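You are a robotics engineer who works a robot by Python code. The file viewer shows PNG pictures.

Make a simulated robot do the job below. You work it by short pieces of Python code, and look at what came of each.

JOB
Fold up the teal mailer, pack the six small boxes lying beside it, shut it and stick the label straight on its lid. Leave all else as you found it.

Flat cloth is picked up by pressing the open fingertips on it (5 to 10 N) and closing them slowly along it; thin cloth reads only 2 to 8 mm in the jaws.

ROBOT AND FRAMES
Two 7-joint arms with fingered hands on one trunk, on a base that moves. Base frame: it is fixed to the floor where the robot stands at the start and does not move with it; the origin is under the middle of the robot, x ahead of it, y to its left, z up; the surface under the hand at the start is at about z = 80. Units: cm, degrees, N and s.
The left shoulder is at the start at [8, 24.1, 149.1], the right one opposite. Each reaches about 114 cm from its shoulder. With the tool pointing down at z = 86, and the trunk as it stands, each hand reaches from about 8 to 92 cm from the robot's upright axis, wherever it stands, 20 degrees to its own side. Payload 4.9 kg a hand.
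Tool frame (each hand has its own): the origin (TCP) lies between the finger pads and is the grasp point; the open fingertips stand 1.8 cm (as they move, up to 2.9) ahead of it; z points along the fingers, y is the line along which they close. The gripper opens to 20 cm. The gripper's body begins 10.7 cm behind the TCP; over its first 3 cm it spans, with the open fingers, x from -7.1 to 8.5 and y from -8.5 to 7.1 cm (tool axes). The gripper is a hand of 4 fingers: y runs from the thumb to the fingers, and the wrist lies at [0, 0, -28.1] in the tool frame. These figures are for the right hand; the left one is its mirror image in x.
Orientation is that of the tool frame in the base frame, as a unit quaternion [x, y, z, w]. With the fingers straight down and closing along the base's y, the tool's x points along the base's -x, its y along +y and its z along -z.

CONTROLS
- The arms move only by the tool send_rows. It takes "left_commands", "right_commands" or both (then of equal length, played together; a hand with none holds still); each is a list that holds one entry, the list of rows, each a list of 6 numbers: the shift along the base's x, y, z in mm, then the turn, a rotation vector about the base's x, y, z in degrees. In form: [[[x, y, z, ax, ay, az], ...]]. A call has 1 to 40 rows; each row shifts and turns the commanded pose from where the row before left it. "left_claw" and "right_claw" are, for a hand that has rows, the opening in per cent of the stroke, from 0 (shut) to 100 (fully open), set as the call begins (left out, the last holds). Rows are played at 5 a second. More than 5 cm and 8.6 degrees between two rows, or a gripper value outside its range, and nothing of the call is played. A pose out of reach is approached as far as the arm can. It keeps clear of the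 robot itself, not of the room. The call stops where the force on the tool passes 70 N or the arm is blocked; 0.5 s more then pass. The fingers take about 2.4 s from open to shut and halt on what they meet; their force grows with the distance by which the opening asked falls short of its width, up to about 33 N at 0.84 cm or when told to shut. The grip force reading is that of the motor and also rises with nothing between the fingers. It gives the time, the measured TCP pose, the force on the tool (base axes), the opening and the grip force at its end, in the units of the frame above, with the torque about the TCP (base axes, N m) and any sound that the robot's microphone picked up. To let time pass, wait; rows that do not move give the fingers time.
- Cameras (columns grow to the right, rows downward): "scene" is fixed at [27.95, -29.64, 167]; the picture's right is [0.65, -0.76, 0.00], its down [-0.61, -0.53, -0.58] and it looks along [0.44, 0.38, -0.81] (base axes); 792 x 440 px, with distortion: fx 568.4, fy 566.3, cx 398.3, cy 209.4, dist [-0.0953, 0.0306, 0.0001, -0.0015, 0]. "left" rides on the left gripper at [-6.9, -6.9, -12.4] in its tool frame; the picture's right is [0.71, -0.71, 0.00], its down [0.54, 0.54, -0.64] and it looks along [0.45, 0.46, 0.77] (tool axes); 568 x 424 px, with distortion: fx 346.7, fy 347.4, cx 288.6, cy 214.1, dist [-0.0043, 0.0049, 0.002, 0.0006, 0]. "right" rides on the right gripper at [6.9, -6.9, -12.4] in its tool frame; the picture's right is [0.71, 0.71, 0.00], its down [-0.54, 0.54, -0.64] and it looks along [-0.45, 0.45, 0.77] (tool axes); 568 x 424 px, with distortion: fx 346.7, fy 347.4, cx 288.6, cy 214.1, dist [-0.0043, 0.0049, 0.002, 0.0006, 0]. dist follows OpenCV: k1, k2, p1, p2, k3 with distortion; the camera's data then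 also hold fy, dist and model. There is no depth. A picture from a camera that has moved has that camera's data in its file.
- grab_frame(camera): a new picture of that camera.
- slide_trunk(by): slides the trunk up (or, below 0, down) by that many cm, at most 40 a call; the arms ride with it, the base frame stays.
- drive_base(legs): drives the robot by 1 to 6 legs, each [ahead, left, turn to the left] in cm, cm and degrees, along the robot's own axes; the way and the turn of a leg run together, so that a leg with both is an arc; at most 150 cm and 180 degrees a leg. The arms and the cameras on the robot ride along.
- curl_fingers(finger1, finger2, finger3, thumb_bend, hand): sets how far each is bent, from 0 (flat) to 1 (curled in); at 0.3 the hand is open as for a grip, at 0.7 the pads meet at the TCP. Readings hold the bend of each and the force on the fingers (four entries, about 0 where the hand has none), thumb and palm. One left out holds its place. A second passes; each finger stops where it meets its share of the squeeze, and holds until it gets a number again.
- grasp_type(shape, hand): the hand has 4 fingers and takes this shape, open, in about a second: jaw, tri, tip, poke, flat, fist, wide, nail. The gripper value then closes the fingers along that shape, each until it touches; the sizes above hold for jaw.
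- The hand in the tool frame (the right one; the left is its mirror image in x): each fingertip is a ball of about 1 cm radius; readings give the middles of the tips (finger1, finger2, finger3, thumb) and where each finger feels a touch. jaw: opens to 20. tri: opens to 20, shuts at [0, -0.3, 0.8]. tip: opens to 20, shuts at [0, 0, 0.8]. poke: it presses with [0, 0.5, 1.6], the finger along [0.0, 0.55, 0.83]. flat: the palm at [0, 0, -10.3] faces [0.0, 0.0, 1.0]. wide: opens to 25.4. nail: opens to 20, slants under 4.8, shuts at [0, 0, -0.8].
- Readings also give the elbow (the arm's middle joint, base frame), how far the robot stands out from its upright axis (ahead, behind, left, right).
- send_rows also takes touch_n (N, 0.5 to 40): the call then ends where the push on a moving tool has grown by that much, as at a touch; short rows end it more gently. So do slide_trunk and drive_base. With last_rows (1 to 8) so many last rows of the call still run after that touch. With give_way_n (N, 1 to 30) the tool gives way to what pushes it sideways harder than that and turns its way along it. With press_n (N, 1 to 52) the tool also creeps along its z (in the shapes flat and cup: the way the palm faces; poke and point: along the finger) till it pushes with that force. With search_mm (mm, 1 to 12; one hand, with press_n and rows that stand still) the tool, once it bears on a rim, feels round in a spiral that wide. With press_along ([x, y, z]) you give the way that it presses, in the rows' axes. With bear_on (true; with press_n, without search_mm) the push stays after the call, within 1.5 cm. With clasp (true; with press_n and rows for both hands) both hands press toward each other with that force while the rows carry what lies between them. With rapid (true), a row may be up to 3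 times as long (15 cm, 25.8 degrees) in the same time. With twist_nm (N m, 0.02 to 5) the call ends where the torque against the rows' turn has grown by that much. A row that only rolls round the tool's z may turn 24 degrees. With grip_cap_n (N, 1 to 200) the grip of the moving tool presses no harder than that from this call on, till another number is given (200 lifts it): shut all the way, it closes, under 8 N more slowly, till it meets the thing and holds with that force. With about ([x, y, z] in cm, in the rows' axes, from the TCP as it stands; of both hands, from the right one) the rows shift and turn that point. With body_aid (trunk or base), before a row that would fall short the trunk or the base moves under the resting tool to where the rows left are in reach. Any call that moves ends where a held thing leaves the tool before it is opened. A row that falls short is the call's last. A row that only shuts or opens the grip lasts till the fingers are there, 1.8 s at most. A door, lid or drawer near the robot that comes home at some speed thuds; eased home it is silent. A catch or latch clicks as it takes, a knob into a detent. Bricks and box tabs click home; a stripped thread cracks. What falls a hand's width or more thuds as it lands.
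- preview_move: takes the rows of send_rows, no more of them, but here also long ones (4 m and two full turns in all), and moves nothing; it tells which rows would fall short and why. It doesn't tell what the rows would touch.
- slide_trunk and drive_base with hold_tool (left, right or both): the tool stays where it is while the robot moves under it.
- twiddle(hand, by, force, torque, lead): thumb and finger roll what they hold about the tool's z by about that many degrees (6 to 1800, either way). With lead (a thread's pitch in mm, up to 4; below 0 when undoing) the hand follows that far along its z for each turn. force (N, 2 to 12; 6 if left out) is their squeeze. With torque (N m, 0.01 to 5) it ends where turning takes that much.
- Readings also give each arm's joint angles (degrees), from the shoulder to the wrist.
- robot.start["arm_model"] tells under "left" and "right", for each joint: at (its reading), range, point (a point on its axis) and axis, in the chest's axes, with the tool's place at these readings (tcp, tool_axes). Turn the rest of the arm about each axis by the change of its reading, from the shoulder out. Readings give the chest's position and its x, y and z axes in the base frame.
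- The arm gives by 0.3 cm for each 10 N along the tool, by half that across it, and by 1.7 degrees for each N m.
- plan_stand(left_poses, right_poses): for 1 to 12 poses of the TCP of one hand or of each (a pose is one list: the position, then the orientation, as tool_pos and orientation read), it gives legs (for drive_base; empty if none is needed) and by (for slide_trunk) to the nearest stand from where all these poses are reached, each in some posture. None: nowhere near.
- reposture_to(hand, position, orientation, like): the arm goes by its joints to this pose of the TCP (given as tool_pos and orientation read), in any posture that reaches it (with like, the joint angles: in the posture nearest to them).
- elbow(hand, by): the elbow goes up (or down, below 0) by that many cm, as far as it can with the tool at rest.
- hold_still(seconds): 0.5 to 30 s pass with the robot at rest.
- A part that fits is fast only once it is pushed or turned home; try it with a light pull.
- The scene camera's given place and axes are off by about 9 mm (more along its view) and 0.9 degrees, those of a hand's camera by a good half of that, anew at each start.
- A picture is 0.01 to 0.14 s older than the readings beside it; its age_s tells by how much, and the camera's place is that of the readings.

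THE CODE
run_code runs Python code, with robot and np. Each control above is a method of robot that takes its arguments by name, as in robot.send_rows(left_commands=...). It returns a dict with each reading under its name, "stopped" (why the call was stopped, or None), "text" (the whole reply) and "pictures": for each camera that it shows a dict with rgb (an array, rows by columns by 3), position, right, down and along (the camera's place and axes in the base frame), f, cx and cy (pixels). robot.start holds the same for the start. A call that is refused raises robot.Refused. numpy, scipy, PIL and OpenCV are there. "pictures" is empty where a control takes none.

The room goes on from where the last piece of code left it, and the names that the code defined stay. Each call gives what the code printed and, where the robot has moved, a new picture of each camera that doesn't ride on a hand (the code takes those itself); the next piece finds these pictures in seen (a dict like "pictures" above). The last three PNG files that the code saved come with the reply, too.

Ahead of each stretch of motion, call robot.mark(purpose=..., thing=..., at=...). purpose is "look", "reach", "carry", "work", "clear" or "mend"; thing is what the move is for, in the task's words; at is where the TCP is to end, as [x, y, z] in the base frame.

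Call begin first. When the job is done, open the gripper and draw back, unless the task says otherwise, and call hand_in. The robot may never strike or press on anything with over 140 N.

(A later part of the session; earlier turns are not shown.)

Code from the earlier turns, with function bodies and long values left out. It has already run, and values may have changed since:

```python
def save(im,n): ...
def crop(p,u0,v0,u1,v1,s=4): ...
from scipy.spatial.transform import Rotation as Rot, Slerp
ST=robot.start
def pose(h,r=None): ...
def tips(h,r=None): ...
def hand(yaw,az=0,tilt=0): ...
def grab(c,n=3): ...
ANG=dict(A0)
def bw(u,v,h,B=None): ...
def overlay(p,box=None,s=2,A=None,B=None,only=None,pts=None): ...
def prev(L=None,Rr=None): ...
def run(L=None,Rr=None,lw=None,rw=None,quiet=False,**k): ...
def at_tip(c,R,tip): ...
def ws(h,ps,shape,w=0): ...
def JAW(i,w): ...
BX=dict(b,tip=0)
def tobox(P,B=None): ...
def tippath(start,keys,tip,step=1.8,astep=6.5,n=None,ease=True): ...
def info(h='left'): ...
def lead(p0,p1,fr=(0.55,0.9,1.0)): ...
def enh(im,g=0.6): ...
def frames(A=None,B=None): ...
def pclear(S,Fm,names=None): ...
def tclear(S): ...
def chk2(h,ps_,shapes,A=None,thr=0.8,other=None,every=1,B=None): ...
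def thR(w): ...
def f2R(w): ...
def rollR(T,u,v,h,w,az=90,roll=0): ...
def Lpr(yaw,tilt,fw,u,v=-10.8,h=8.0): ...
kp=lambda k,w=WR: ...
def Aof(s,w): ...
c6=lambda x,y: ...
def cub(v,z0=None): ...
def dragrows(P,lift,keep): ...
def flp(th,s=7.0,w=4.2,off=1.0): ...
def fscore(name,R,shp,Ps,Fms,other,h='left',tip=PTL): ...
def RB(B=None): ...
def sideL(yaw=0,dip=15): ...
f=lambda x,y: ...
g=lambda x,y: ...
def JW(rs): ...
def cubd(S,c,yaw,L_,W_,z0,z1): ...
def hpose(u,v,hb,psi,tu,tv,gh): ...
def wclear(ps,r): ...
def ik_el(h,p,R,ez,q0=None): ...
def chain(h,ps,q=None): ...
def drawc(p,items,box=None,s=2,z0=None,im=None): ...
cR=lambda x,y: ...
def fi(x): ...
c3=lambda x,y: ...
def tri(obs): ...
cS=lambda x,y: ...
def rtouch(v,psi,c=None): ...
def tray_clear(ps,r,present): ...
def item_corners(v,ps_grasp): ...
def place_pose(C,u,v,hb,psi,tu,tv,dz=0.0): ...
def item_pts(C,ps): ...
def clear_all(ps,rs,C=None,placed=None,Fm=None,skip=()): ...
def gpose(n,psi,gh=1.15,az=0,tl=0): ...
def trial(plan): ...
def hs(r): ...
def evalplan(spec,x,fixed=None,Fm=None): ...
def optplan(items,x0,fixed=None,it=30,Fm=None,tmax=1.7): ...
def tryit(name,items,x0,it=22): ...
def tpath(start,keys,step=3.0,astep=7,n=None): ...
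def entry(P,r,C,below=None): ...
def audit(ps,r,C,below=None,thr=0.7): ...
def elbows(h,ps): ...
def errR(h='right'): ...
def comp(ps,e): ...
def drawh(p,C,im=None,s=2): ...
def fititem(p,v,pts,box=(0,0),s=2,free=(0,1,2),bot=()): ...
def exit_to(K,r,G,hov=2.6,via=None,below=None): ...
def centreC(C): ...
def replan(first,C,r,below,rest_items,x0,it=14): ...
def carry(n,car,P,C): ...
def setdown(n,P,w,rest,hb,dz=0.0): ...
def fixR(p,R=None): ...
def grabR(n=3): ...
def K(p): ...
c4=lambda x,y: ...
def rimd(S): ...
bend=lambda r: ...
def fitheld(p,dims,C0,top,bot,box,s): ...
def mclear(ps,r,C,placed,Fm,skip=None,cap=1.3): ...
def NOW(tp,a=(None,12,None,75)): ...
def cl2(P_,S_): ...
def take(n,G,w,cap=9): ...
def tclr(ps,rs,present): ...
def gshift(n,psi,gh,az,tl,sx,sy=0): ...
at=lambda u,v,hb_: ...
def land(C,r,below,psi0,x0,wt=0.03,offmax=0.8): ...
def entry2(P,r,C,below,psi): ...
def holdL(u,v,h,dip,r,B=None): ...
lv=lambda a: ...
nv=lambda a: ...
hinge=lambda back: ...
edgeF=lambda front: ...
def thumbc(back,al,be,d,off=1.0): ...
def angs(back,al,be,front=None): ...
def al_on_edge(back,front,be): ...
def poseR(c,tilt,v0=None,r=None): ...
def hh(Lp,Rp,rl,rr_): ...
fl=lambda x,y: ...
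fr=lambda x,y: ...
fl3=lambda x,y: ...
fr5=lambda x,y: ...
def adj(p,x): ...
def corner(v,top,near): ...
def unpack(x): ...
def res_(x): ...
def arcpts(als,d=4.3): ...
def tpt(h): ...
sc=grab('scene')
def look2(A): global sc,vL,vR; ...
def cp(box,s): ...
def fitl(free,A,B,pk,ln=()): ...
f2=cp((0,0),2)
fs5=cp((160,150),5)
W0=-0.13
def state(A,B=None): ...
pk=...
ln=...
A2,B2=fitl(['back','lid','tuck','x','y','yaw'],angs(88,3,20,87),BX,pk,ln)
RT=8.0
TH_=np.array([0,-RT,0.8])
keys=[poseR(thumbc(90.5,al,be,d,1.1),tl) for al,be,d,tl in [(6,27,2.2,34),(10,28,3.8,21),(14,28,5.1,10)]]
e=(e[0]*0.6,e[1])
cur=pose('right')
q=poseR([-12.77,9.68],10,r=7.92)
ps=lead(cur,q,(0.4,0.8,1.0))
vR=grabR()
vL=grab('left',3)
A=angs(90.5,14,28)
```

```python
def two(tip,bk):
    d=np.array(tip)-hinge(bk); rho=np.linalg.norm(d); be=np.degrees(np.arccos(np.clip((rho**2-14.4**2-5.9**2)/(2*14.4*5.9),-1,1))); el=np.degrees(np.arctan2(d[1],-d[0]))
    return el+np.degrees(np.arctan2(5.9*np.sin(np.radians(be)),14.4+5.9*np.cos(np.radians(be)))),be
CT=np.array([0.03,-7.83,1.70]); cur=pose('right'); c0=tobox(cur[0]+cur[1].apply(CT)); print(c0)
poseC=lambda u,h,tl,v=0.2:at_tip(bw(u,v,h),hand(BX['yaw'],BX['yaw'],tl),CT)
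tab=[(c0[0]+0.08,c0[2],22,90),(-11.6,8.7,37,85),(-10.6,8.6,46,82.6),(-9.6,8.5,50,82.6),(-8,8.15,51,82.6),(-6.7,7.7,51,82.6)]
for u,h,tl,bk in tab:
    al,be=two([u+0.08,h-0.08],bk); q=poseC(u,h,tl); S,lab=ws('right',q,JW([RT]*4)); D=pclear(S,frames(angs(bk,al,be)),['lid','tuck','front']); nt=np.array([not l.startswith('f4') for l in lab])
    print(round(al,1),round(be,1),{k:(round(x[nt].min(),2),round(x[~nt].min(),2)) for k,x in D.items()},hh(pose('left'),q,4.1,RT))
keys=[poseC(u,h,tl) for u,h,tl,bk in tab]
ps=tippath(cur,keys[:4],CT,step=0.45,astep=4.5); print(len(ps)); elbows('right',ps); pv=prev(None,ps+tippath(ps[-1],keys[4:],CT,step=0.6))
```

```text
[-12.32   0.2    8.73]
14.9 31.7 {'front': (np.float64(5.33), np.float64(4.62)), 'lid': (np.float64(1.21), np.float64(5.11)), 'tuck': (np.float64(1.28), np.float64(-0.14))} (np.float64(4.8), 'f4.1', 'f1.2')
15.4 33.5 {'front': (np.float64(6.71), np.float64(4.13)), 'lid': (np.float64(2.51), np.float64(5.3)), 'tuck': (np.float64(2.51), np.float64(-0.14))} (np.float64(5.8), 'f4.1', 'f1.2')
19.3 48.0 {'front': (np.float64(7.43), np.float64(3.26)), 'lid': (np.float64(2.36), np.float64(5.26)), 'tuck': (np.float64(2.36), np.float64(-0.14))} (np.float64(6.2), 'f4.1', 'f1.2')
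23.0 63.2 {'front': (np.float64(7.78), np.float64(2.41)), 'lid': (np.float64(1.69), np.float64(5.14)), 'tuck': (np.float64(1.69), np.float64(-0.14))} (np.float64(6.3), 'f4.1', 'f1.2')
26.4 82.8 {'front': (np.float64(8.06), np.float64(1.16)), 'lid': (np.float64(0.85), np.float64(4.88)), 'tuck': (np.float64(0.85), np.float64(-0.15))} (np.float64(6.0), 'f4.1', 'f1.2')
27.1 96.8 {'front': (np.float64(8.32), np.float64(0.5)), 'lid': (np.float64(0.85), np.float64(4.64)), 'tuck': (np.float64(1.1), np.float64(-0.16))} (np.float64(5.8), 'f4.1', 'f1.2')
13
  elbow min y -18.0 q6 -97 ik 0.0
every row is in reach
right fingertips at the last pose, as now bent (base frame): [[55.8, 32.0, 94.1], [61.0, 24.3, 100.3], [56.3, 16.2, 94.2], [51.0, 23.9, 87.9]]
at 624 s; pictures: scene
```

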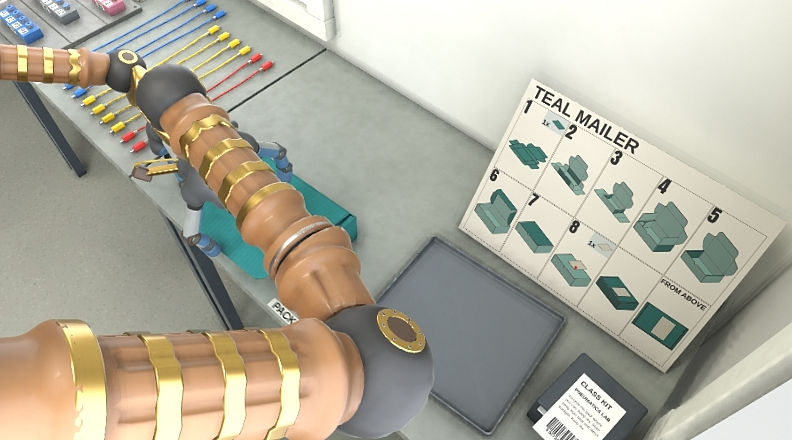

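```python
keys[0]=poseC(c0[0]+0.22,c0[2],23); keys[1]=poseC(-11.45,8.7,37)
ps=tippath(cur,keys[:4],CT,step=0.4,astep=3.6)
robot.mark(purpose='work',thing='tuck flap of the teal mailer (bring it inside the front wall)',at=[round(float(x),1) for x in keys[-1][0]])
r=run(None,comp(ps,errR()),quiet=True); info('right'); info('left'); print(tpt('right'),ST['right_fingertips'],ST.get('right_touch'))
look2(angs(82.6,23,63))
```

```text
627.8 stop None w 13.93 F [-5.7, -2.1, 0.6] ff [0.0, 0.1, 0.1, 0.0, 7.4, 0.0] tips [[-5.81, 8.01, 15.14], [-0.62, 0.16, 21.1], [-5.71, -7.89, 15.16], [-11.08, 0.1, 9.06]] | other [0.1, 2.8, 16.7] [11.5, 0.0, 0.1, 0.0, 6.0, 0.0]
627.8 stop None w 6.24 F [0.1, 2.8, 16.7] ff [11.5, 0.0, 0.1, 0.0, 6.0, 0.0] tips [[2.87, 12.17, 7.7], [3.04, 14.38, 2.38], [-2.59, 14.52, 2.18], [-2.89, 12.19, 7.41]] | other [-5.7, -2.1, 0.6] [0.0, 0.1, 0.1, 0.0, 7.4, 0.0]
[None, None, None, [-10.64, 0.18, 8.17]] [[7.89, 0.02, 0.8], [0.0, 7.88, 0.81], [-8.01, 0.01, 0.82], [0.02, -8.07, 0.77]] [None, None, None, [0.1, -8.46, 1.69]]
at 628 s; pictures: scene, a.png, b.png, c.png
```

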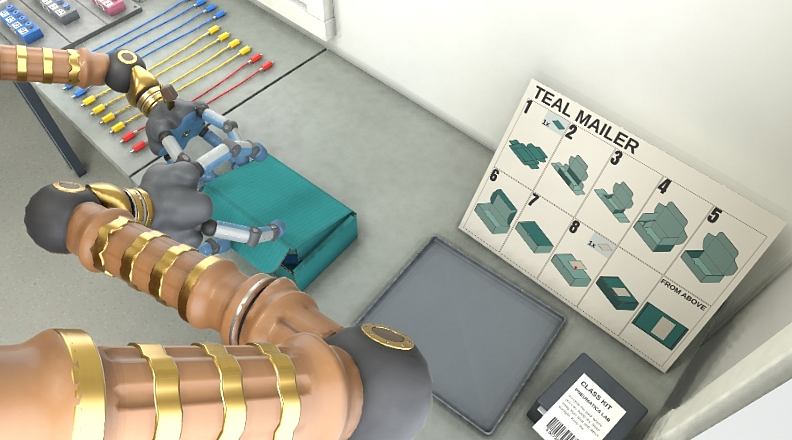

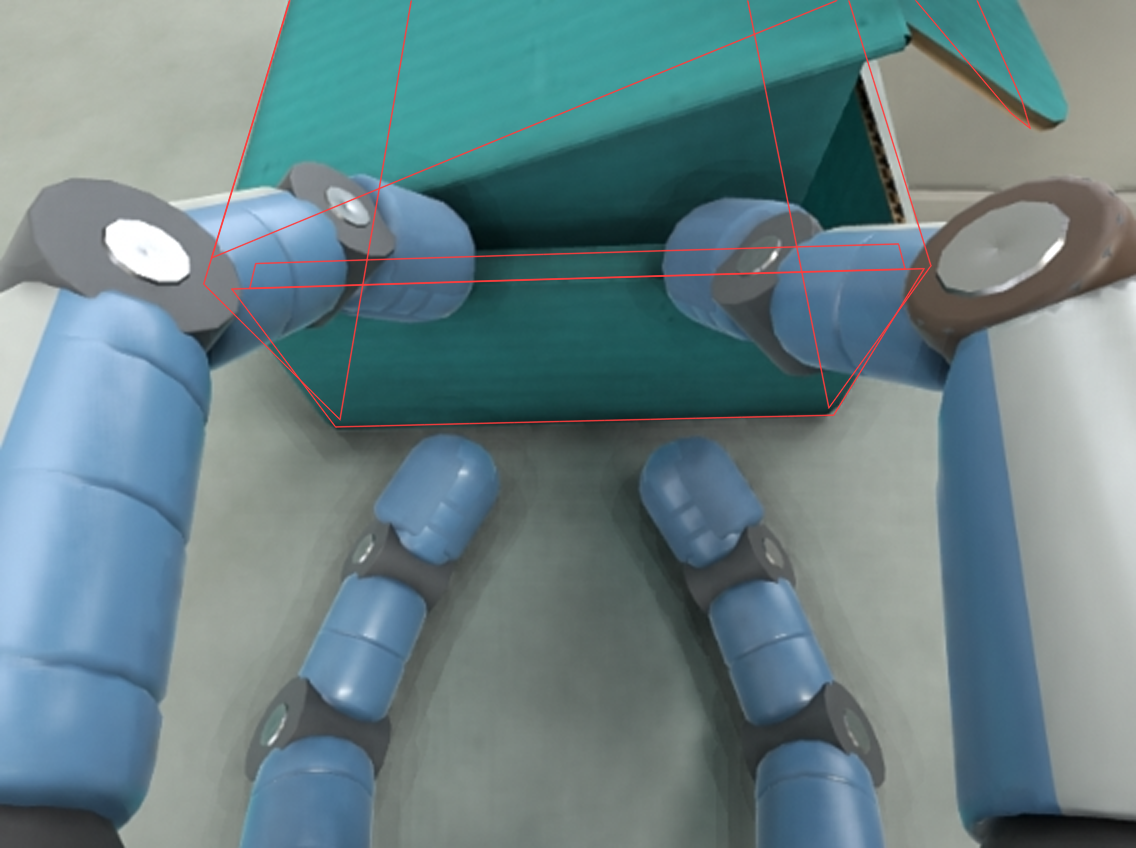

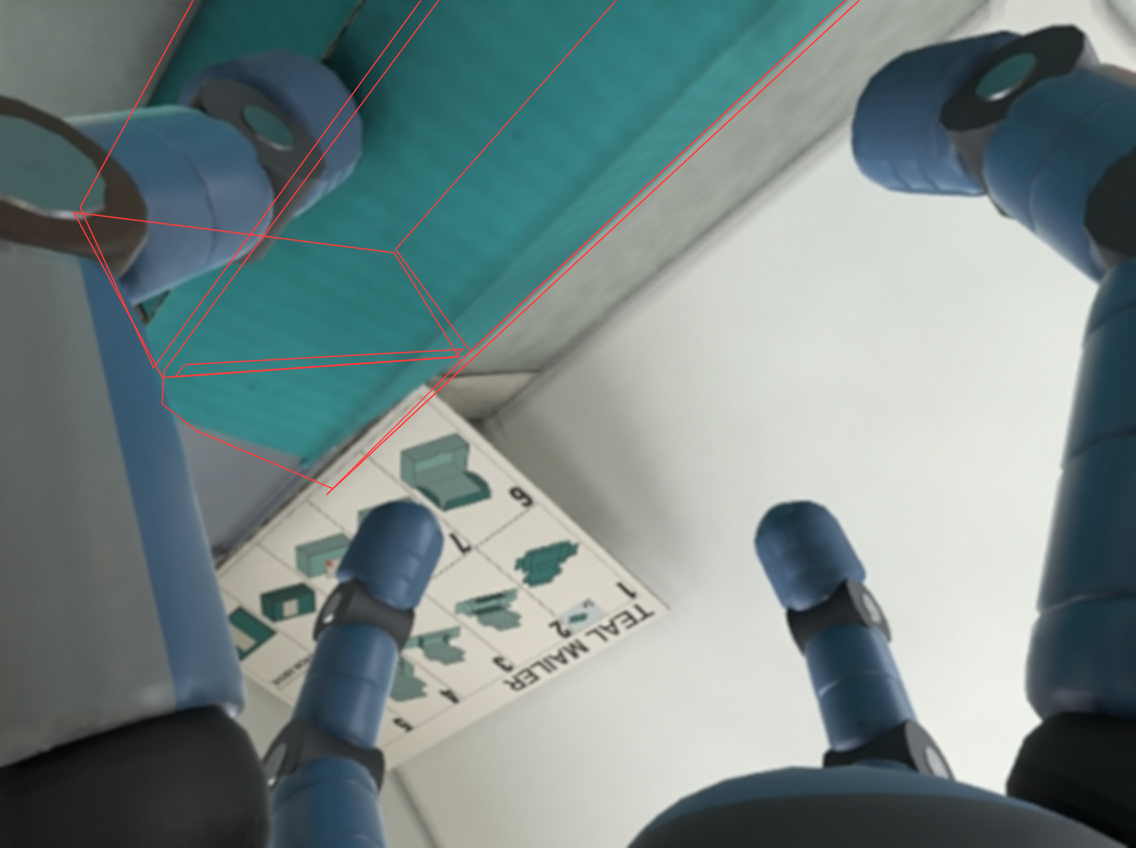

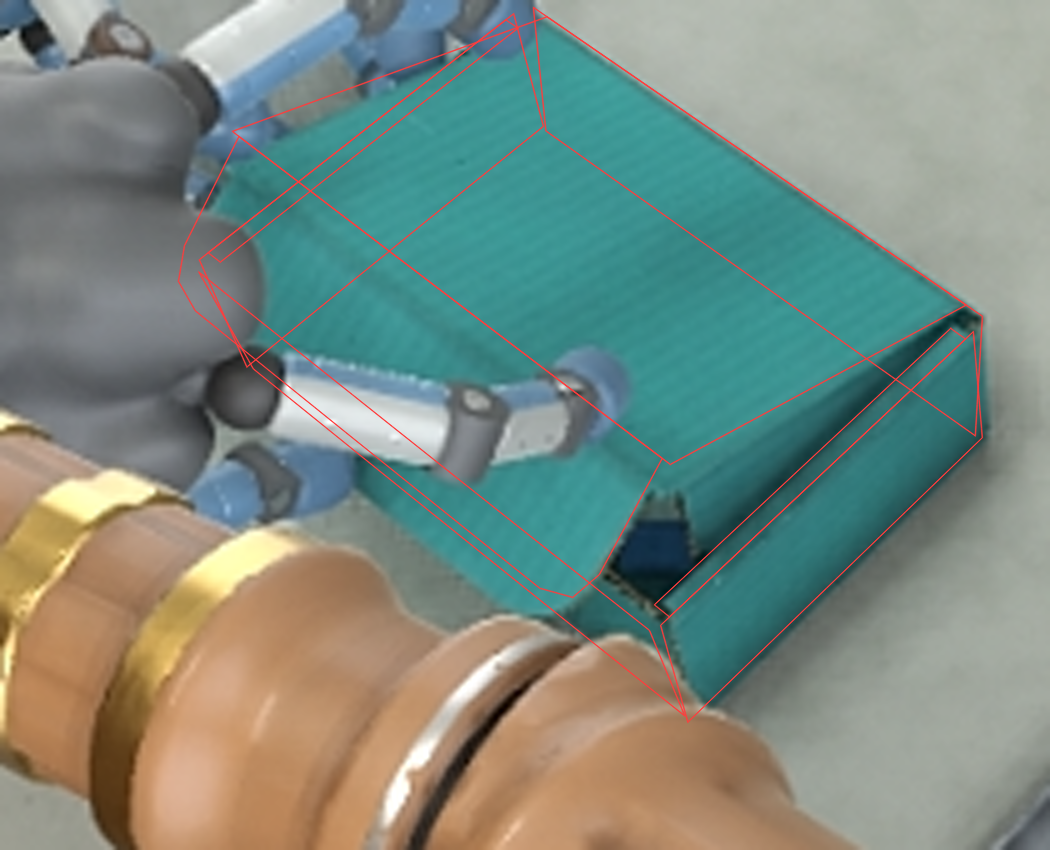

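```python
CT=np.array([0.1,-8.46,1.70]); cur=pose('right'); c0=tobox(cur[0]+cur[1].apply(CT)); e=errR(); print(c0,e[0],np.degrees(e[1].as_rotvec()),np.degrees(np.arccos(-cur[1].apply([0,0,1])[2])))
tab=[(c0[0]+0.05,c0[2],58,82.6),(-10.0,8.1,64,82.6),(-8.8,7.9,64,82.6),(-7.7,7.6,64,82.6),(-6.9,7.3,64,82.6)]
for u,h,tl,bk in tab:
    al,be=two([u+0.1,h-0.05],bk); q=poseC(u,h,tl); S,lab=ws('right',q,JW([RT]*4)); D=pclear(S,frames(angs(bk,al,be)),['lid','tuck','front']); nt=np.array([not l.startswith('f4') for l in lab])
    print(round(al,1),round(be,1),{k:(round(x[nt].min(),2),round(x[~nt].min(),2)) for k,x in D.items()},hh(pose('left'),q,4.1,RT))
keys=[poseC(u,h,tl,c0[1]) for u,h,tl,bk in tab]
ps=tippath(cur,keys,CT,step=0.45,astep=3.2); print(len(ps)); elbows('right',ps); pv=prev(None,ps)
```

```text
[-10.63   0.18   8.16] [-0.41 -0.16 -0.26] [-0.6   0.73  0.17] 49.139999933564674
18.4 49.3 {'front': (np.float64(8.2), np.float64(3.0)), 'lid': (np.float64(3.72), np.float64(4.89)), 'tuck': (np.float64(3.72), np.float64(-0.06))} (np.float64(7.0), 'f4.1', 'f1.2')
20.6 58.4 {'front': (np.float64(8.47), np.float64(2.54)), 'lid': (np.float64(3.64), np.float64(4.87)), 'tuck': (np.float64(3.64), np.float64(-0.06))} (np.float64(7.3), 'f4.1', 'f1.2')
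23.7 74.1 {'front': (np.float64(8.43), np.float64(1.58)), 'lid': (np.float64(2.46), np.float64(4.62)), 'tuck': (np.float64(2.46), np.float64(-0.08))} (np.float64(6.9), 'f4.1', 'f1.2')
25.2 86.7 {'front': (np.float64(8.42), np.float64(0.82)), 'lid': (np.float64(1.69), np.float64(4.41)), 'tuck': (np.float64(1.69), np.float64(-0.14))} (np.float64(6.6), 'f4.1', 'f1.2')
25.5 95.2 {'front': (np.float64(8.42), np.float64(0.47)), 'lid': (np.float64(1.45), np.float64(4.26)), 'tuck': (np.float64(1.45), np.float64(-0.21))} (np.float64(6.4), 'f4.1', 'f1.2')
15
  elbow min y -17.2 q6 -103 ik 0.0
every row is in reach
right fingertips at the last pose, as now bent (base frame): [[54.2, 31.8, 95.1], [58.0, 24.1, 102.2], [54.8, 16.0, 95.1], [51.0, 23.8, 87.9]]
at 628 s; pictures: scene
```

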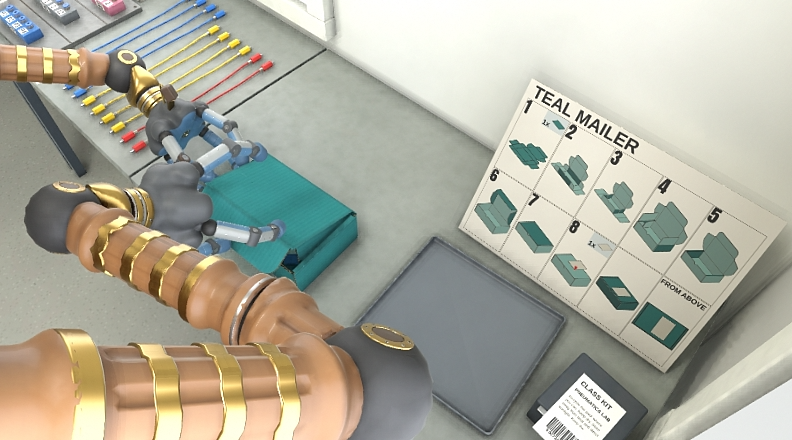

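```python
n_=len(ps); ps2=[comp([q],(e[0]*(1-0.35*(i+1)/n_),Rot.from_rotvec(e[1].as_rotvec()*(1-0.35*(i+1)/n_))))[0] for i,q in enumerate(ps)]
r=run(None,ps2,quiet=True); info('right'); info('left'); print(tpt('right'),ST['right_fingertips'],ST.get('right_touch'))
look2(angs(82.6,25.5,95))
```

```text
631.4 stop None w 13.99 F [-3.2, 0.0, 0.2] ff [0.0, 0.0, 0.0, 0.0, 3.4, 0.0] tips [[-3.85, 7.82, 15.25], [-0.46, -0.14, 22.26], [-3.96, -8.08, 15.13], [-7.31, 0.04, 8.11]] | other [-0.3, 1.9, 17.2] [13.0, 0.1, 0.0, 0.1, 4.6, 0.0]
631.4 stop None w 6.2 F [-0.3, 1.9, 17.2] ff [13.0, 0.1, 0.0, 0.1, 4.6, 0.0] tips [[2.9, 12.17, 7.7], [3.08, 14.38, 2.38], [-2.56, 14.53, 2.16], [-2.87, 12.2, 7.4]] | other [-3.2, 0.0, 0.2] [0.0, 0.0, 0.0, 0.0, 3.4, 0.0]
[None, None, None, [-6.63, -0.01, 7.83]] [[7.89, 0.02, 0.8], [0.0, 7.88, 0.81], [-8.01, 0.01, 0.82], [0.03, -7.84, 0.84]] [None, None, None, [-0.01, -7.79, 1.58]]
at 631 s; pictures: scene, a.png, b.png, c.png
```

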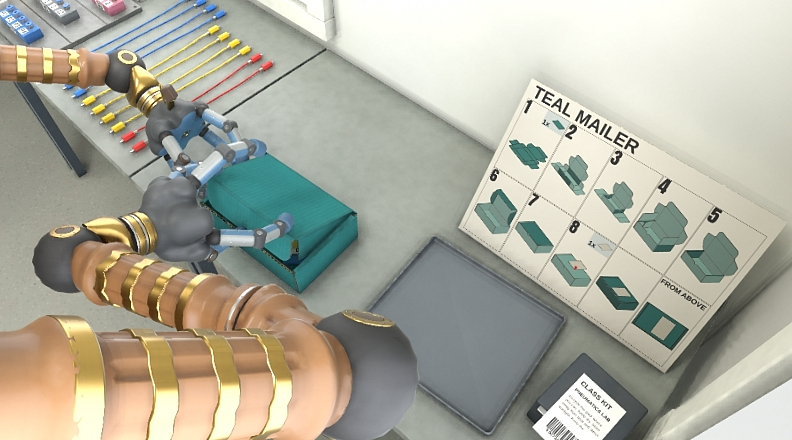

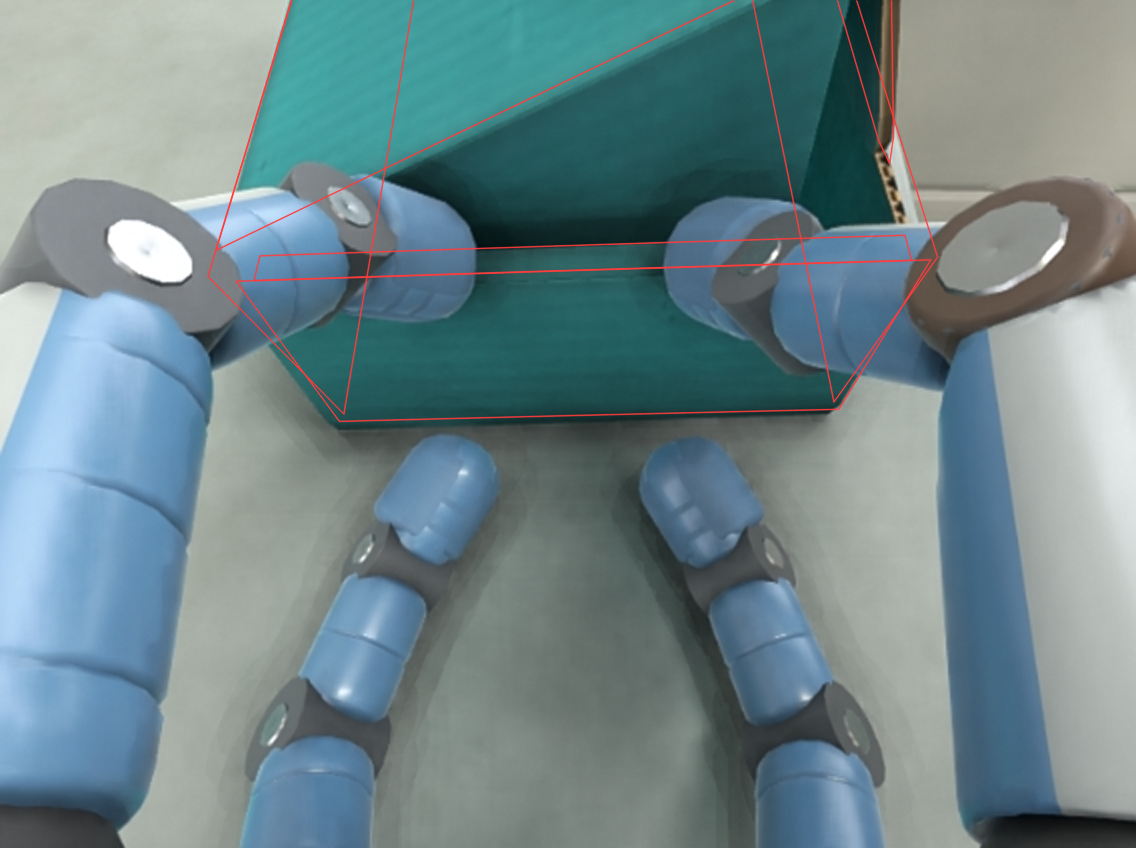

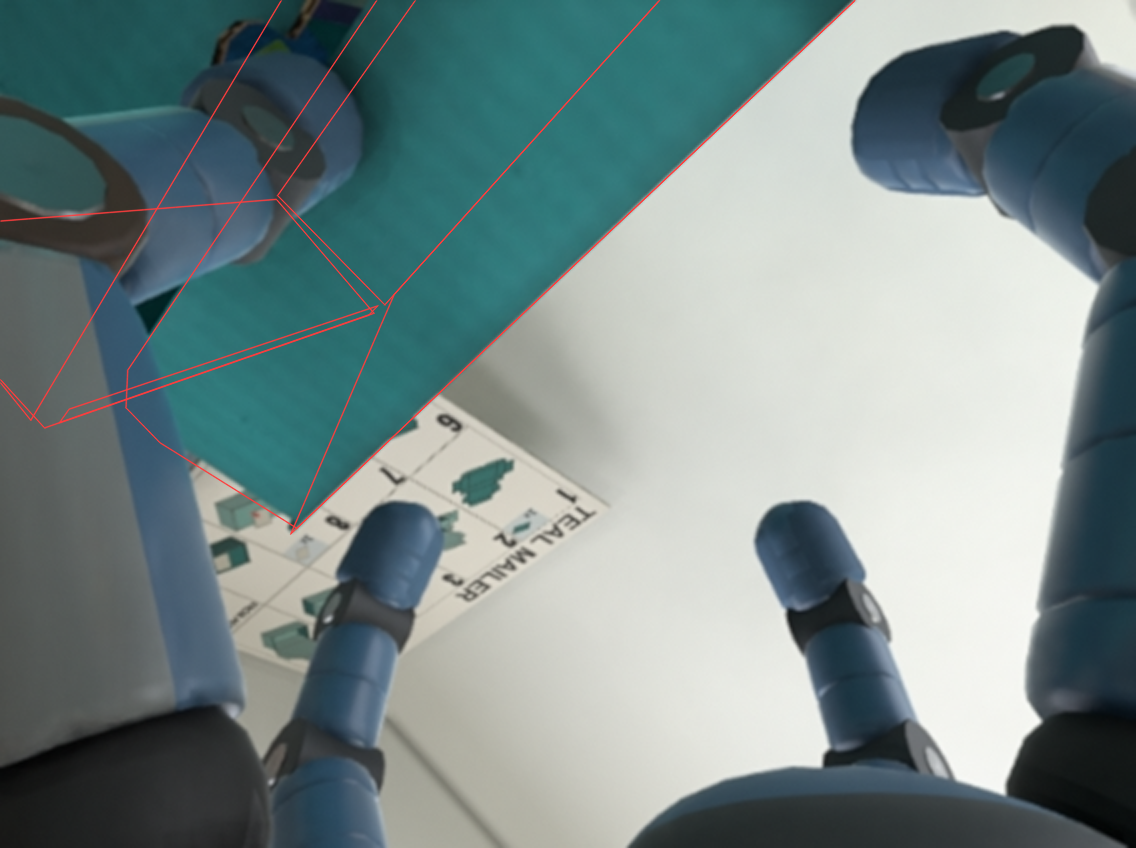

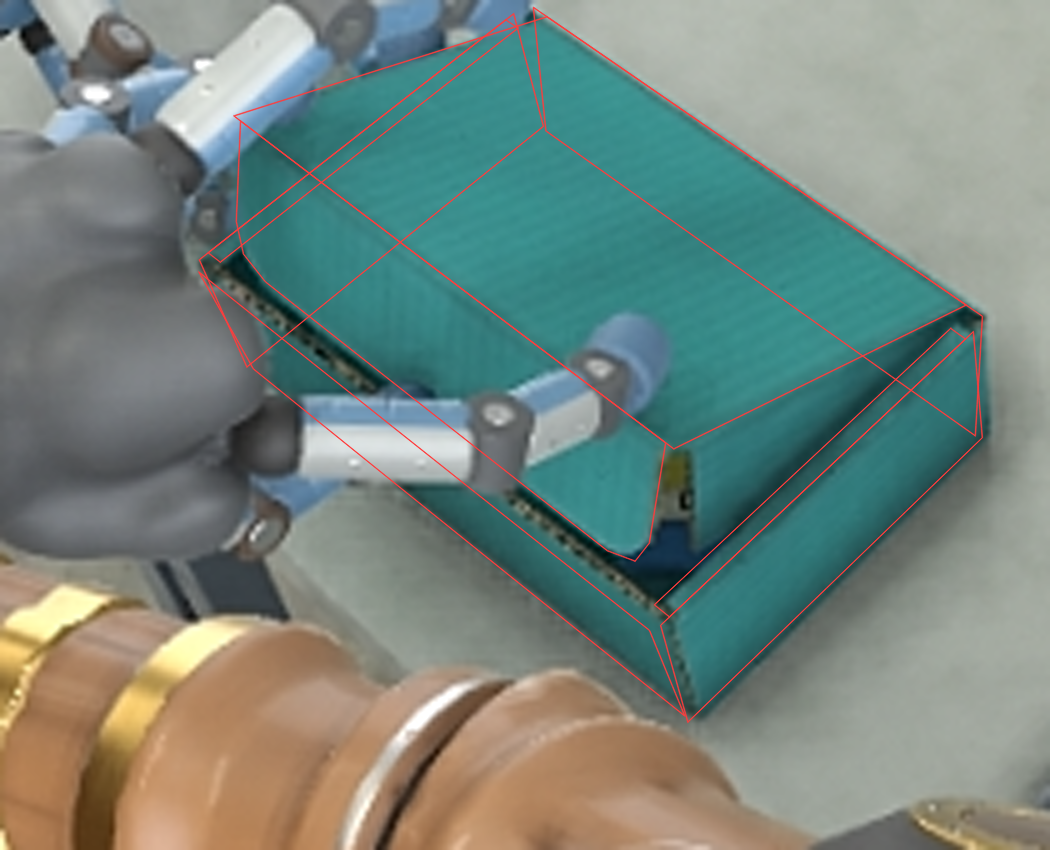

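```python
save(enh(crop(sc,190,170,320,300,8),0.7),'a.png'); save(enh(crop(vR,40,0,220,190,6),0.6),'b.png'); save(enh(crop(vL,390,0,490,130,8),0.6),'c.png')
```

```text
at 631 s; pictures: a.png, b.png, c.png
```

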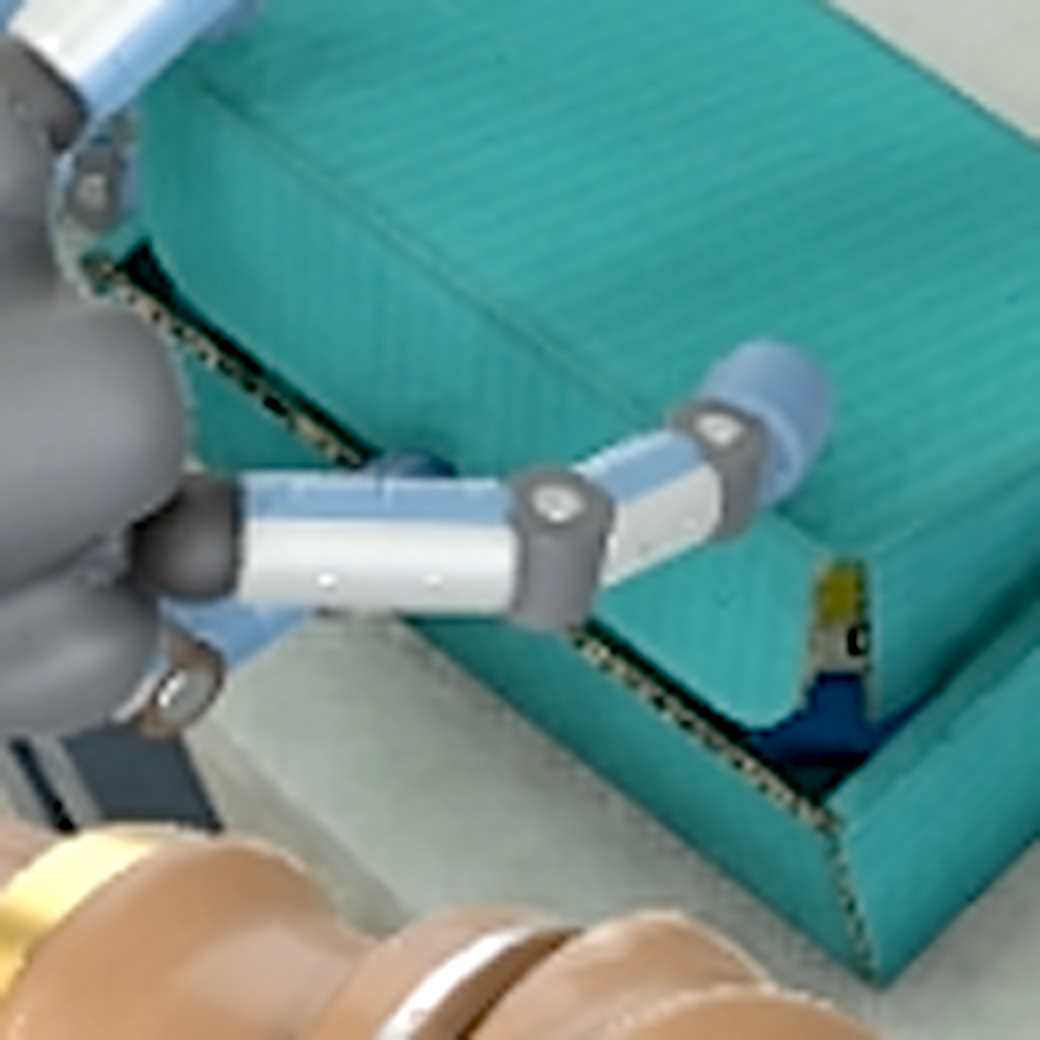

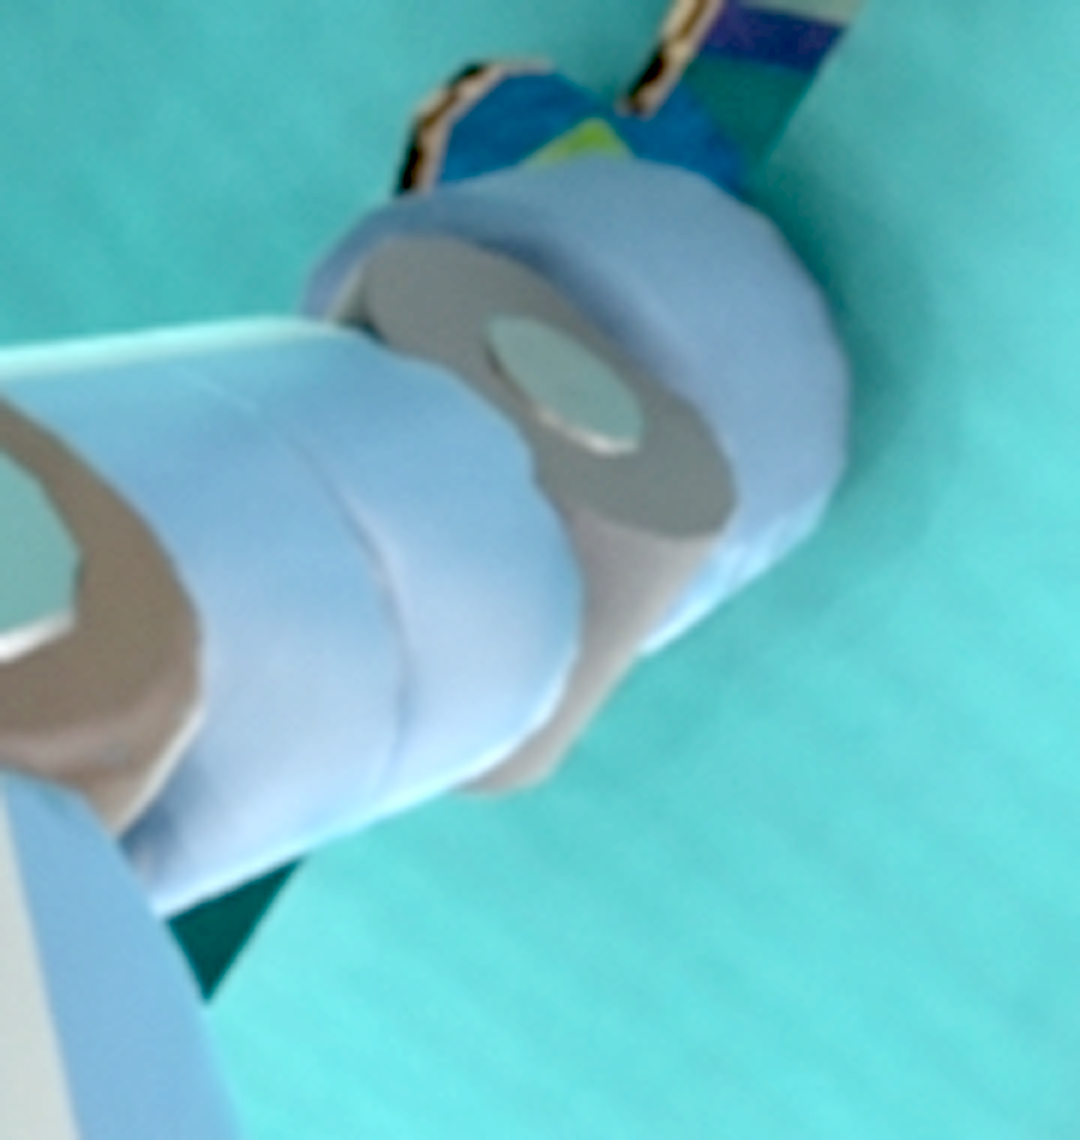

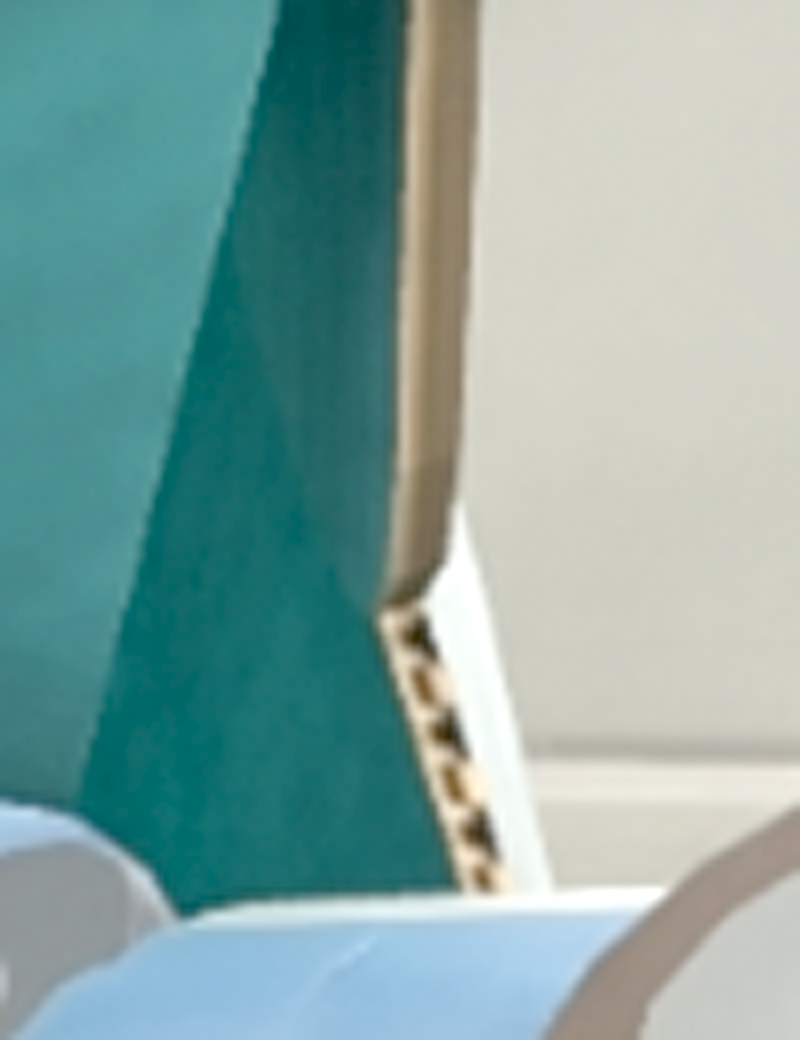

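```python
fs,fR,fL_=cp((190,170),8),cp((40,0),6),cp((390,0),8); f2=cp((0,0),2)
FT=((-13.8,-11,0),(-13.8,11,0)); TT=lambda w:((34.25,-8,w),(34.25,8,w))
pk=[(sc,'lid',(13.95,-10.5,W0),fs5(962,307)),(sc,'base',(7.5,-11.6,-0.1),fs5(992,435)),(sc,'base',(-7.5,-11.6,-0.1),fs(880,990)),(sc,'lid',(28.35,-10.5,W0),fs(828,556)),(vR,'lid',(28.35,-10.5,W0),f2(290,524)),(vL,'base',(7.5,11.6,-0.1),f2(339,430)),(vL,'base',(-7.5,11.6,-0.1),f2(831,415)),(vR,'front',(-13.8,1.15,0),fR(636,108))]
ln=[(sc,'front',*FT,fs(150,310)),(sc,'front',*FT,fs(330,440)),(sc,'front',*FT,fs(610,658)),(sc,'front',*FT,fs(800,805)),(vR,'front',*FT,fR(700,5)),(vL,'front',*FT,fL_(410,630)),(vL,'front',*FT,fL_(487,885)),
 (sc,'tuck',*TT(W0),fs(200,305)),(sc,'tuck',*TT(W0),fs(360,435)),(sc,'tuck',*TT(W0),fs(610,622)),(sc,'tuck',*TT(W0),fs(720,708)),(vR,'tuck',*TT(W0),fR(862,0)),(vR,'tuck',*TT(W0),fR(775,140)),(vR,'tuck',*TT(W0),fR(300,865)),(vR,'tuck',*TT(W0),fR(210,1000)),(vL,'tuck',*TT(0.13),fL_(250,340)),(vL,'tuck',*TT(0.13),fL_(335,565)),
 (vL,'tuck',(28.35,10.15,0),(32,10.15,0),fL_(443,10)),(vL,'tuck',(28.35,10.15,0),(32,10.15,0),fL_(430,400)),(vR,'lid',(28.35,-10,W0),(28.35,10,W0),f2(855,0))]
A3,B3=fitl(['back','lid','tuck','front','x','y','yaw'],angs(82.6,25.5,95,92),BX,pk,ln); state(A3,B3)
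```

```text
{'back': 84.08, 'lid': 71.09, 'tuck': 96.63, 'front': 90.37, 'x': 58.82, 'y': 24.22, 'yaw': 2.87} alpha 24.8 [ 1.1 -2.1 -0.8 -0.5 -0.4 -0.   2.  -0.3  1.6  3.5 -1.8 -0.7  1.4 -1.4 -0.3 -1.4 -0.9 -0.  -0.2 -0.3  0.8 -0.4 -0.3  0.  -0.6 -0.1 -0.3 -0.1  0.4  0.6  0.4  0.7 -1.   0.2  0.3  0.7]
crease [-4.99 12.66] tip [-6.84  7.06] edge [-7.36  6.5 ] thumb [-7.54  8.11] d 5.12 off 1.0 s 6.59 gap -0.32
at 631 s; pictures: none, as the robot has not moved
```

```python
BX.update(B3); ANG['front']=90.4; TH_=np.array([0.03,-7.86,0.84]); cur=pose('right'); c0=tobox(cur[0]+cur[1].apply(TH_)); e=errR(); print(c0,e[0])
poseT=lambda u,h,tl,v=0.0:at_tip(bw(u,v,h),hand(BX['yaw'],BX['yaw'],tl),TH_)
keys=[poseT(c0[0]+0.38,c0[2]-0.1,63),poseT(c0[0]+0.42,7.5,56),poseT(c0[0]+0.36,7.35,42)]
ps=tippath(cur,keys,TH_,step=0.3,astep=4.0); print(len(ps))
r=run(None,comp(ps,e),quiet=True); info('right'); info('left'); print(tpt('right'),ST['right_fingertips'],ST.get('right_touch'))
look2(angs(84,20,100))
```

```text
[-7.55  0.08  8.09] [-0.18 -0.24 -0.28]
9
633.7 stop None w 13.98 F [-3.7, -0.3, 1.3] ff [0.0, 0.1, 0.0, 0.0, 3.0, 0.0] tips [[-1.48, 8.07, 12.71], [4.36, 0.21, 18.0], [-1.44, -7.83, 12.72], [-7.28, 0.19, 7.38]] | other [0.3, 2.1, 17.9] [12.0, 0.0, 0.0, 0.0, 5.3, 0.0]
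633.7 stop None w 6.19 F [0.3, 2.1, 17.9] ff [12.0, 0.0, 0.0, 0.0, 5.3, 0.0] tips [[2.79, 12.11, 7.69], [2.97, 14.32, 2.37], [-2.66, 14.51, 2.17], [-2.97, 12.17, 7.4]] | other [-3.7, -0.3, 1.3] [0.0, 0.1, 0.0, 0.0, 3.0, 0.0]
[None, None, None, [-6.63, 0.17, 7.14]] [[7.89, 0.02, 0.8], [0.0, 7.88, 0.81], [-8.01, 0.01, 0.82], [0.03, -7.88, 0.84]] [None, None, None, [0.01, -7.56, 1.45]]
at 634 s; pictures: scene, a.png, b.png, c.png
```

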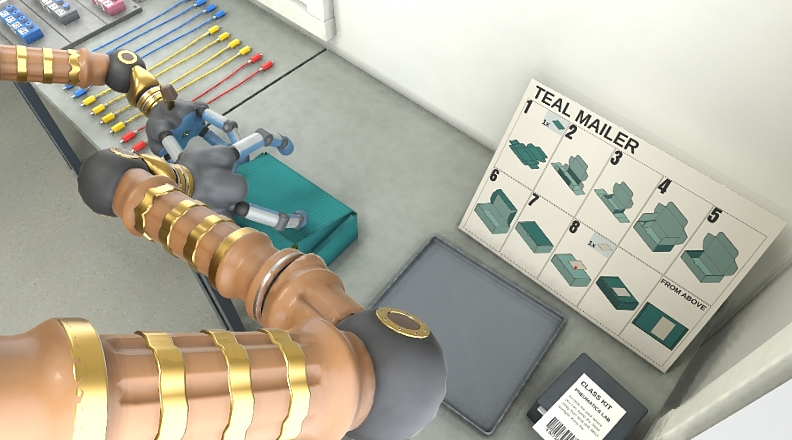

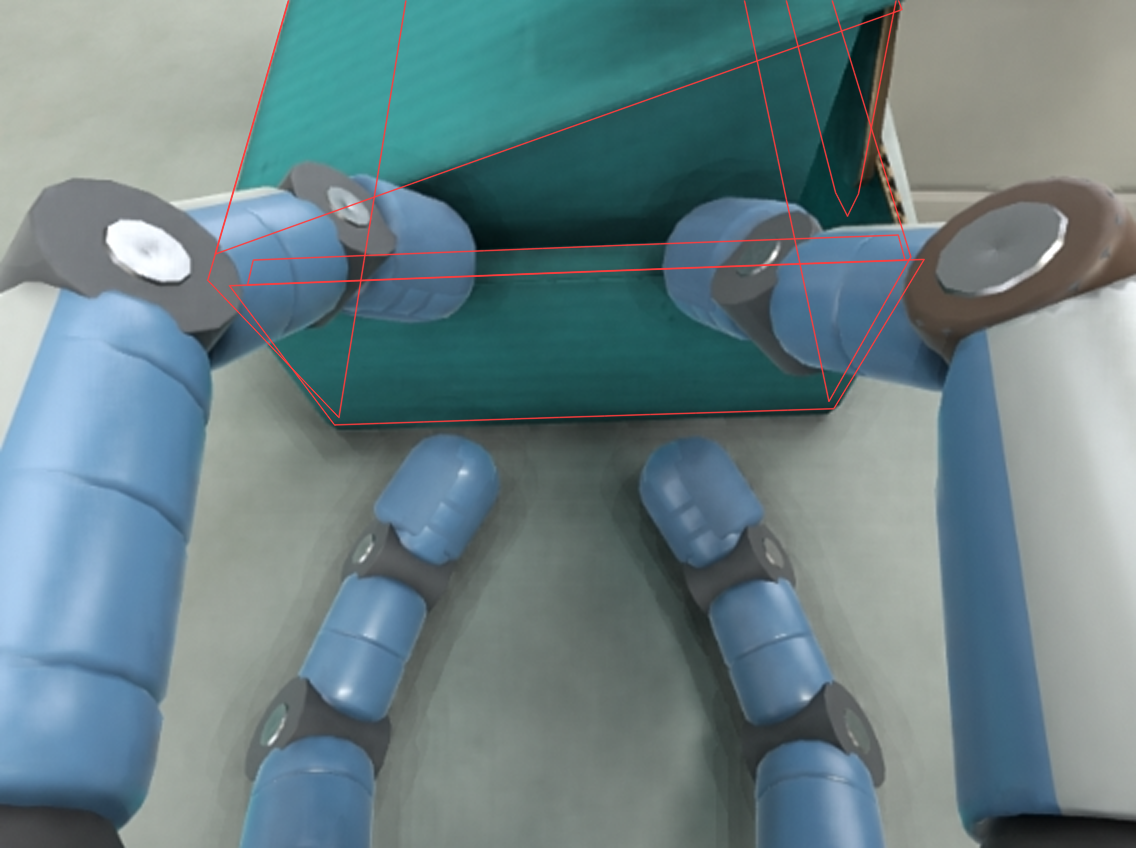

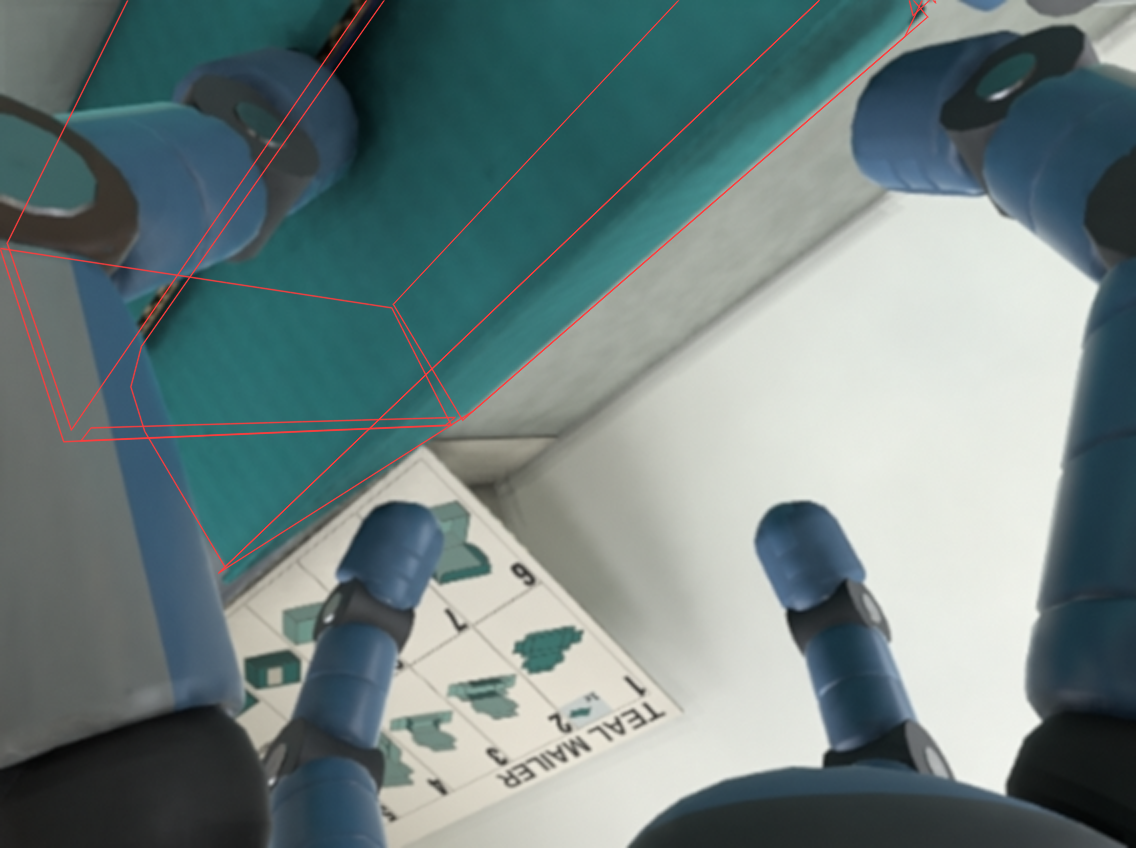

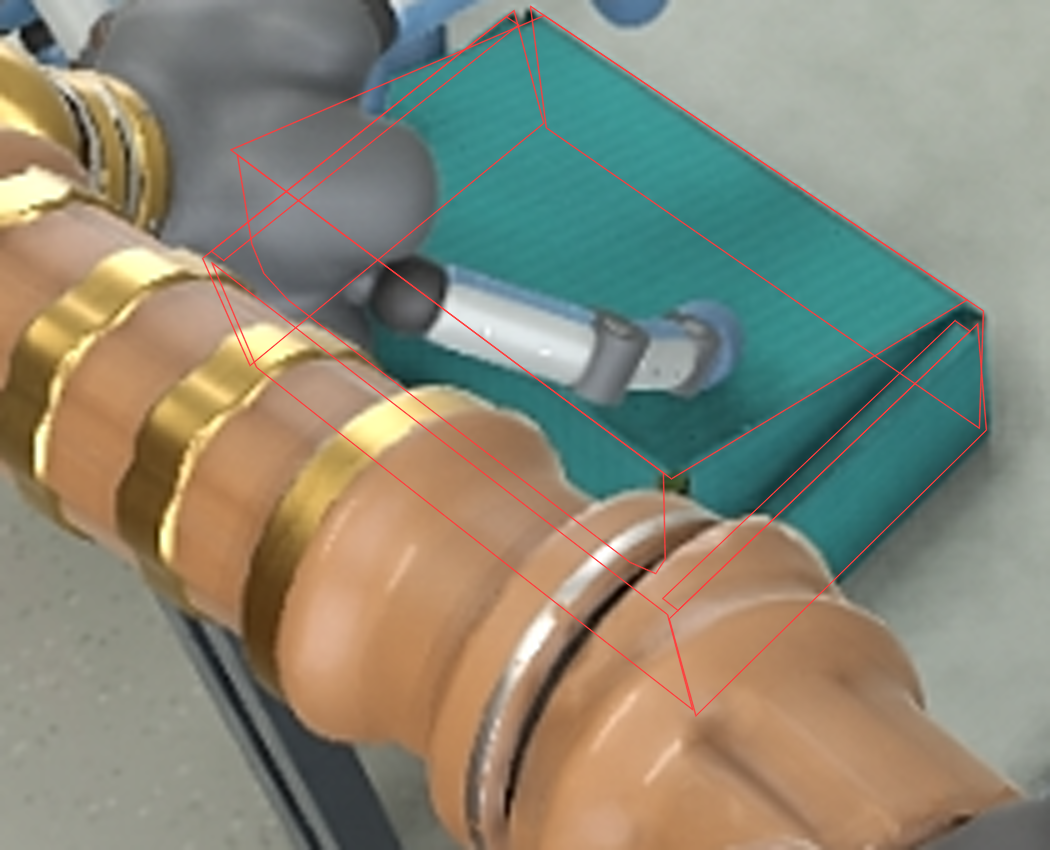

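```python
cur=pose('right'); c0=tobox(cur[0]+cur[1].apply(TH_)); e=errR(); print(c0,e[0])
keys=[poseT(c0[0],7.4,28,0.1),poseT(c0[0]-0.15,7.45,20,0.1),poseT(c0[0]-0.7,7.6,13,0.1)]
ps=tippath(cur,keys,TH_,step=0.4,astep=3.6); print(len(ps),hh(pose('left'),keys[-1],4.1,RT))
robot.mark(purpose='work',thing='lid of the teal mailer (press it shut)',at=[round(float(x),1) for x in keys[-1][0]])
r=run(None,comp(ps,e),quiet=True); info('right'); info('left'); print(tpt('right'))
look2(angs(84,11,92))
```

```text
[-7.27  0.19  7.39] [-0.3  -0.04 -0.22]
11 (np.float64(3.2), 'f4.2', 'f1.2')
636.4 stop None w 13.85 F [1.0, 1.5, 2.9] ff [1.8, 0.0, 1.6, 0.0, 0.7, 0.0] tips [[0.17, 7.94, 9.45], [7.67, -0.09, 11.28], [0.15, -7.92, 9.5], [-7.46, -0.04, 7.72]] | other [0.8, 2.1, 17.7] [11.6, 0.1, 0.1, 0.0, 5.8, 0.0]
636.4 stop None w 6.19 F [0.8, 2.1, 17.7] ff [11.6, 0.1, 0.1, 0.0, 5.8, 0.0] tips [[2.8, 12.11, 7.69], [3.0, 14.31, 2.36], [-2.64, 14.52, 2.16], [-2.96, 12.2, 7.39]] | other [1.0, 1.5, 2.9] [1.8, 0.0, 1.6, 0.0, 0.7, 0.0]
[[-0.15, 8.26, 8.19], None, [-0.26, -8.31, 8.27], [-6.6, -0.03, 7.4]]
at 636 s; pictures: scene, a.png, b.png, c.png
```

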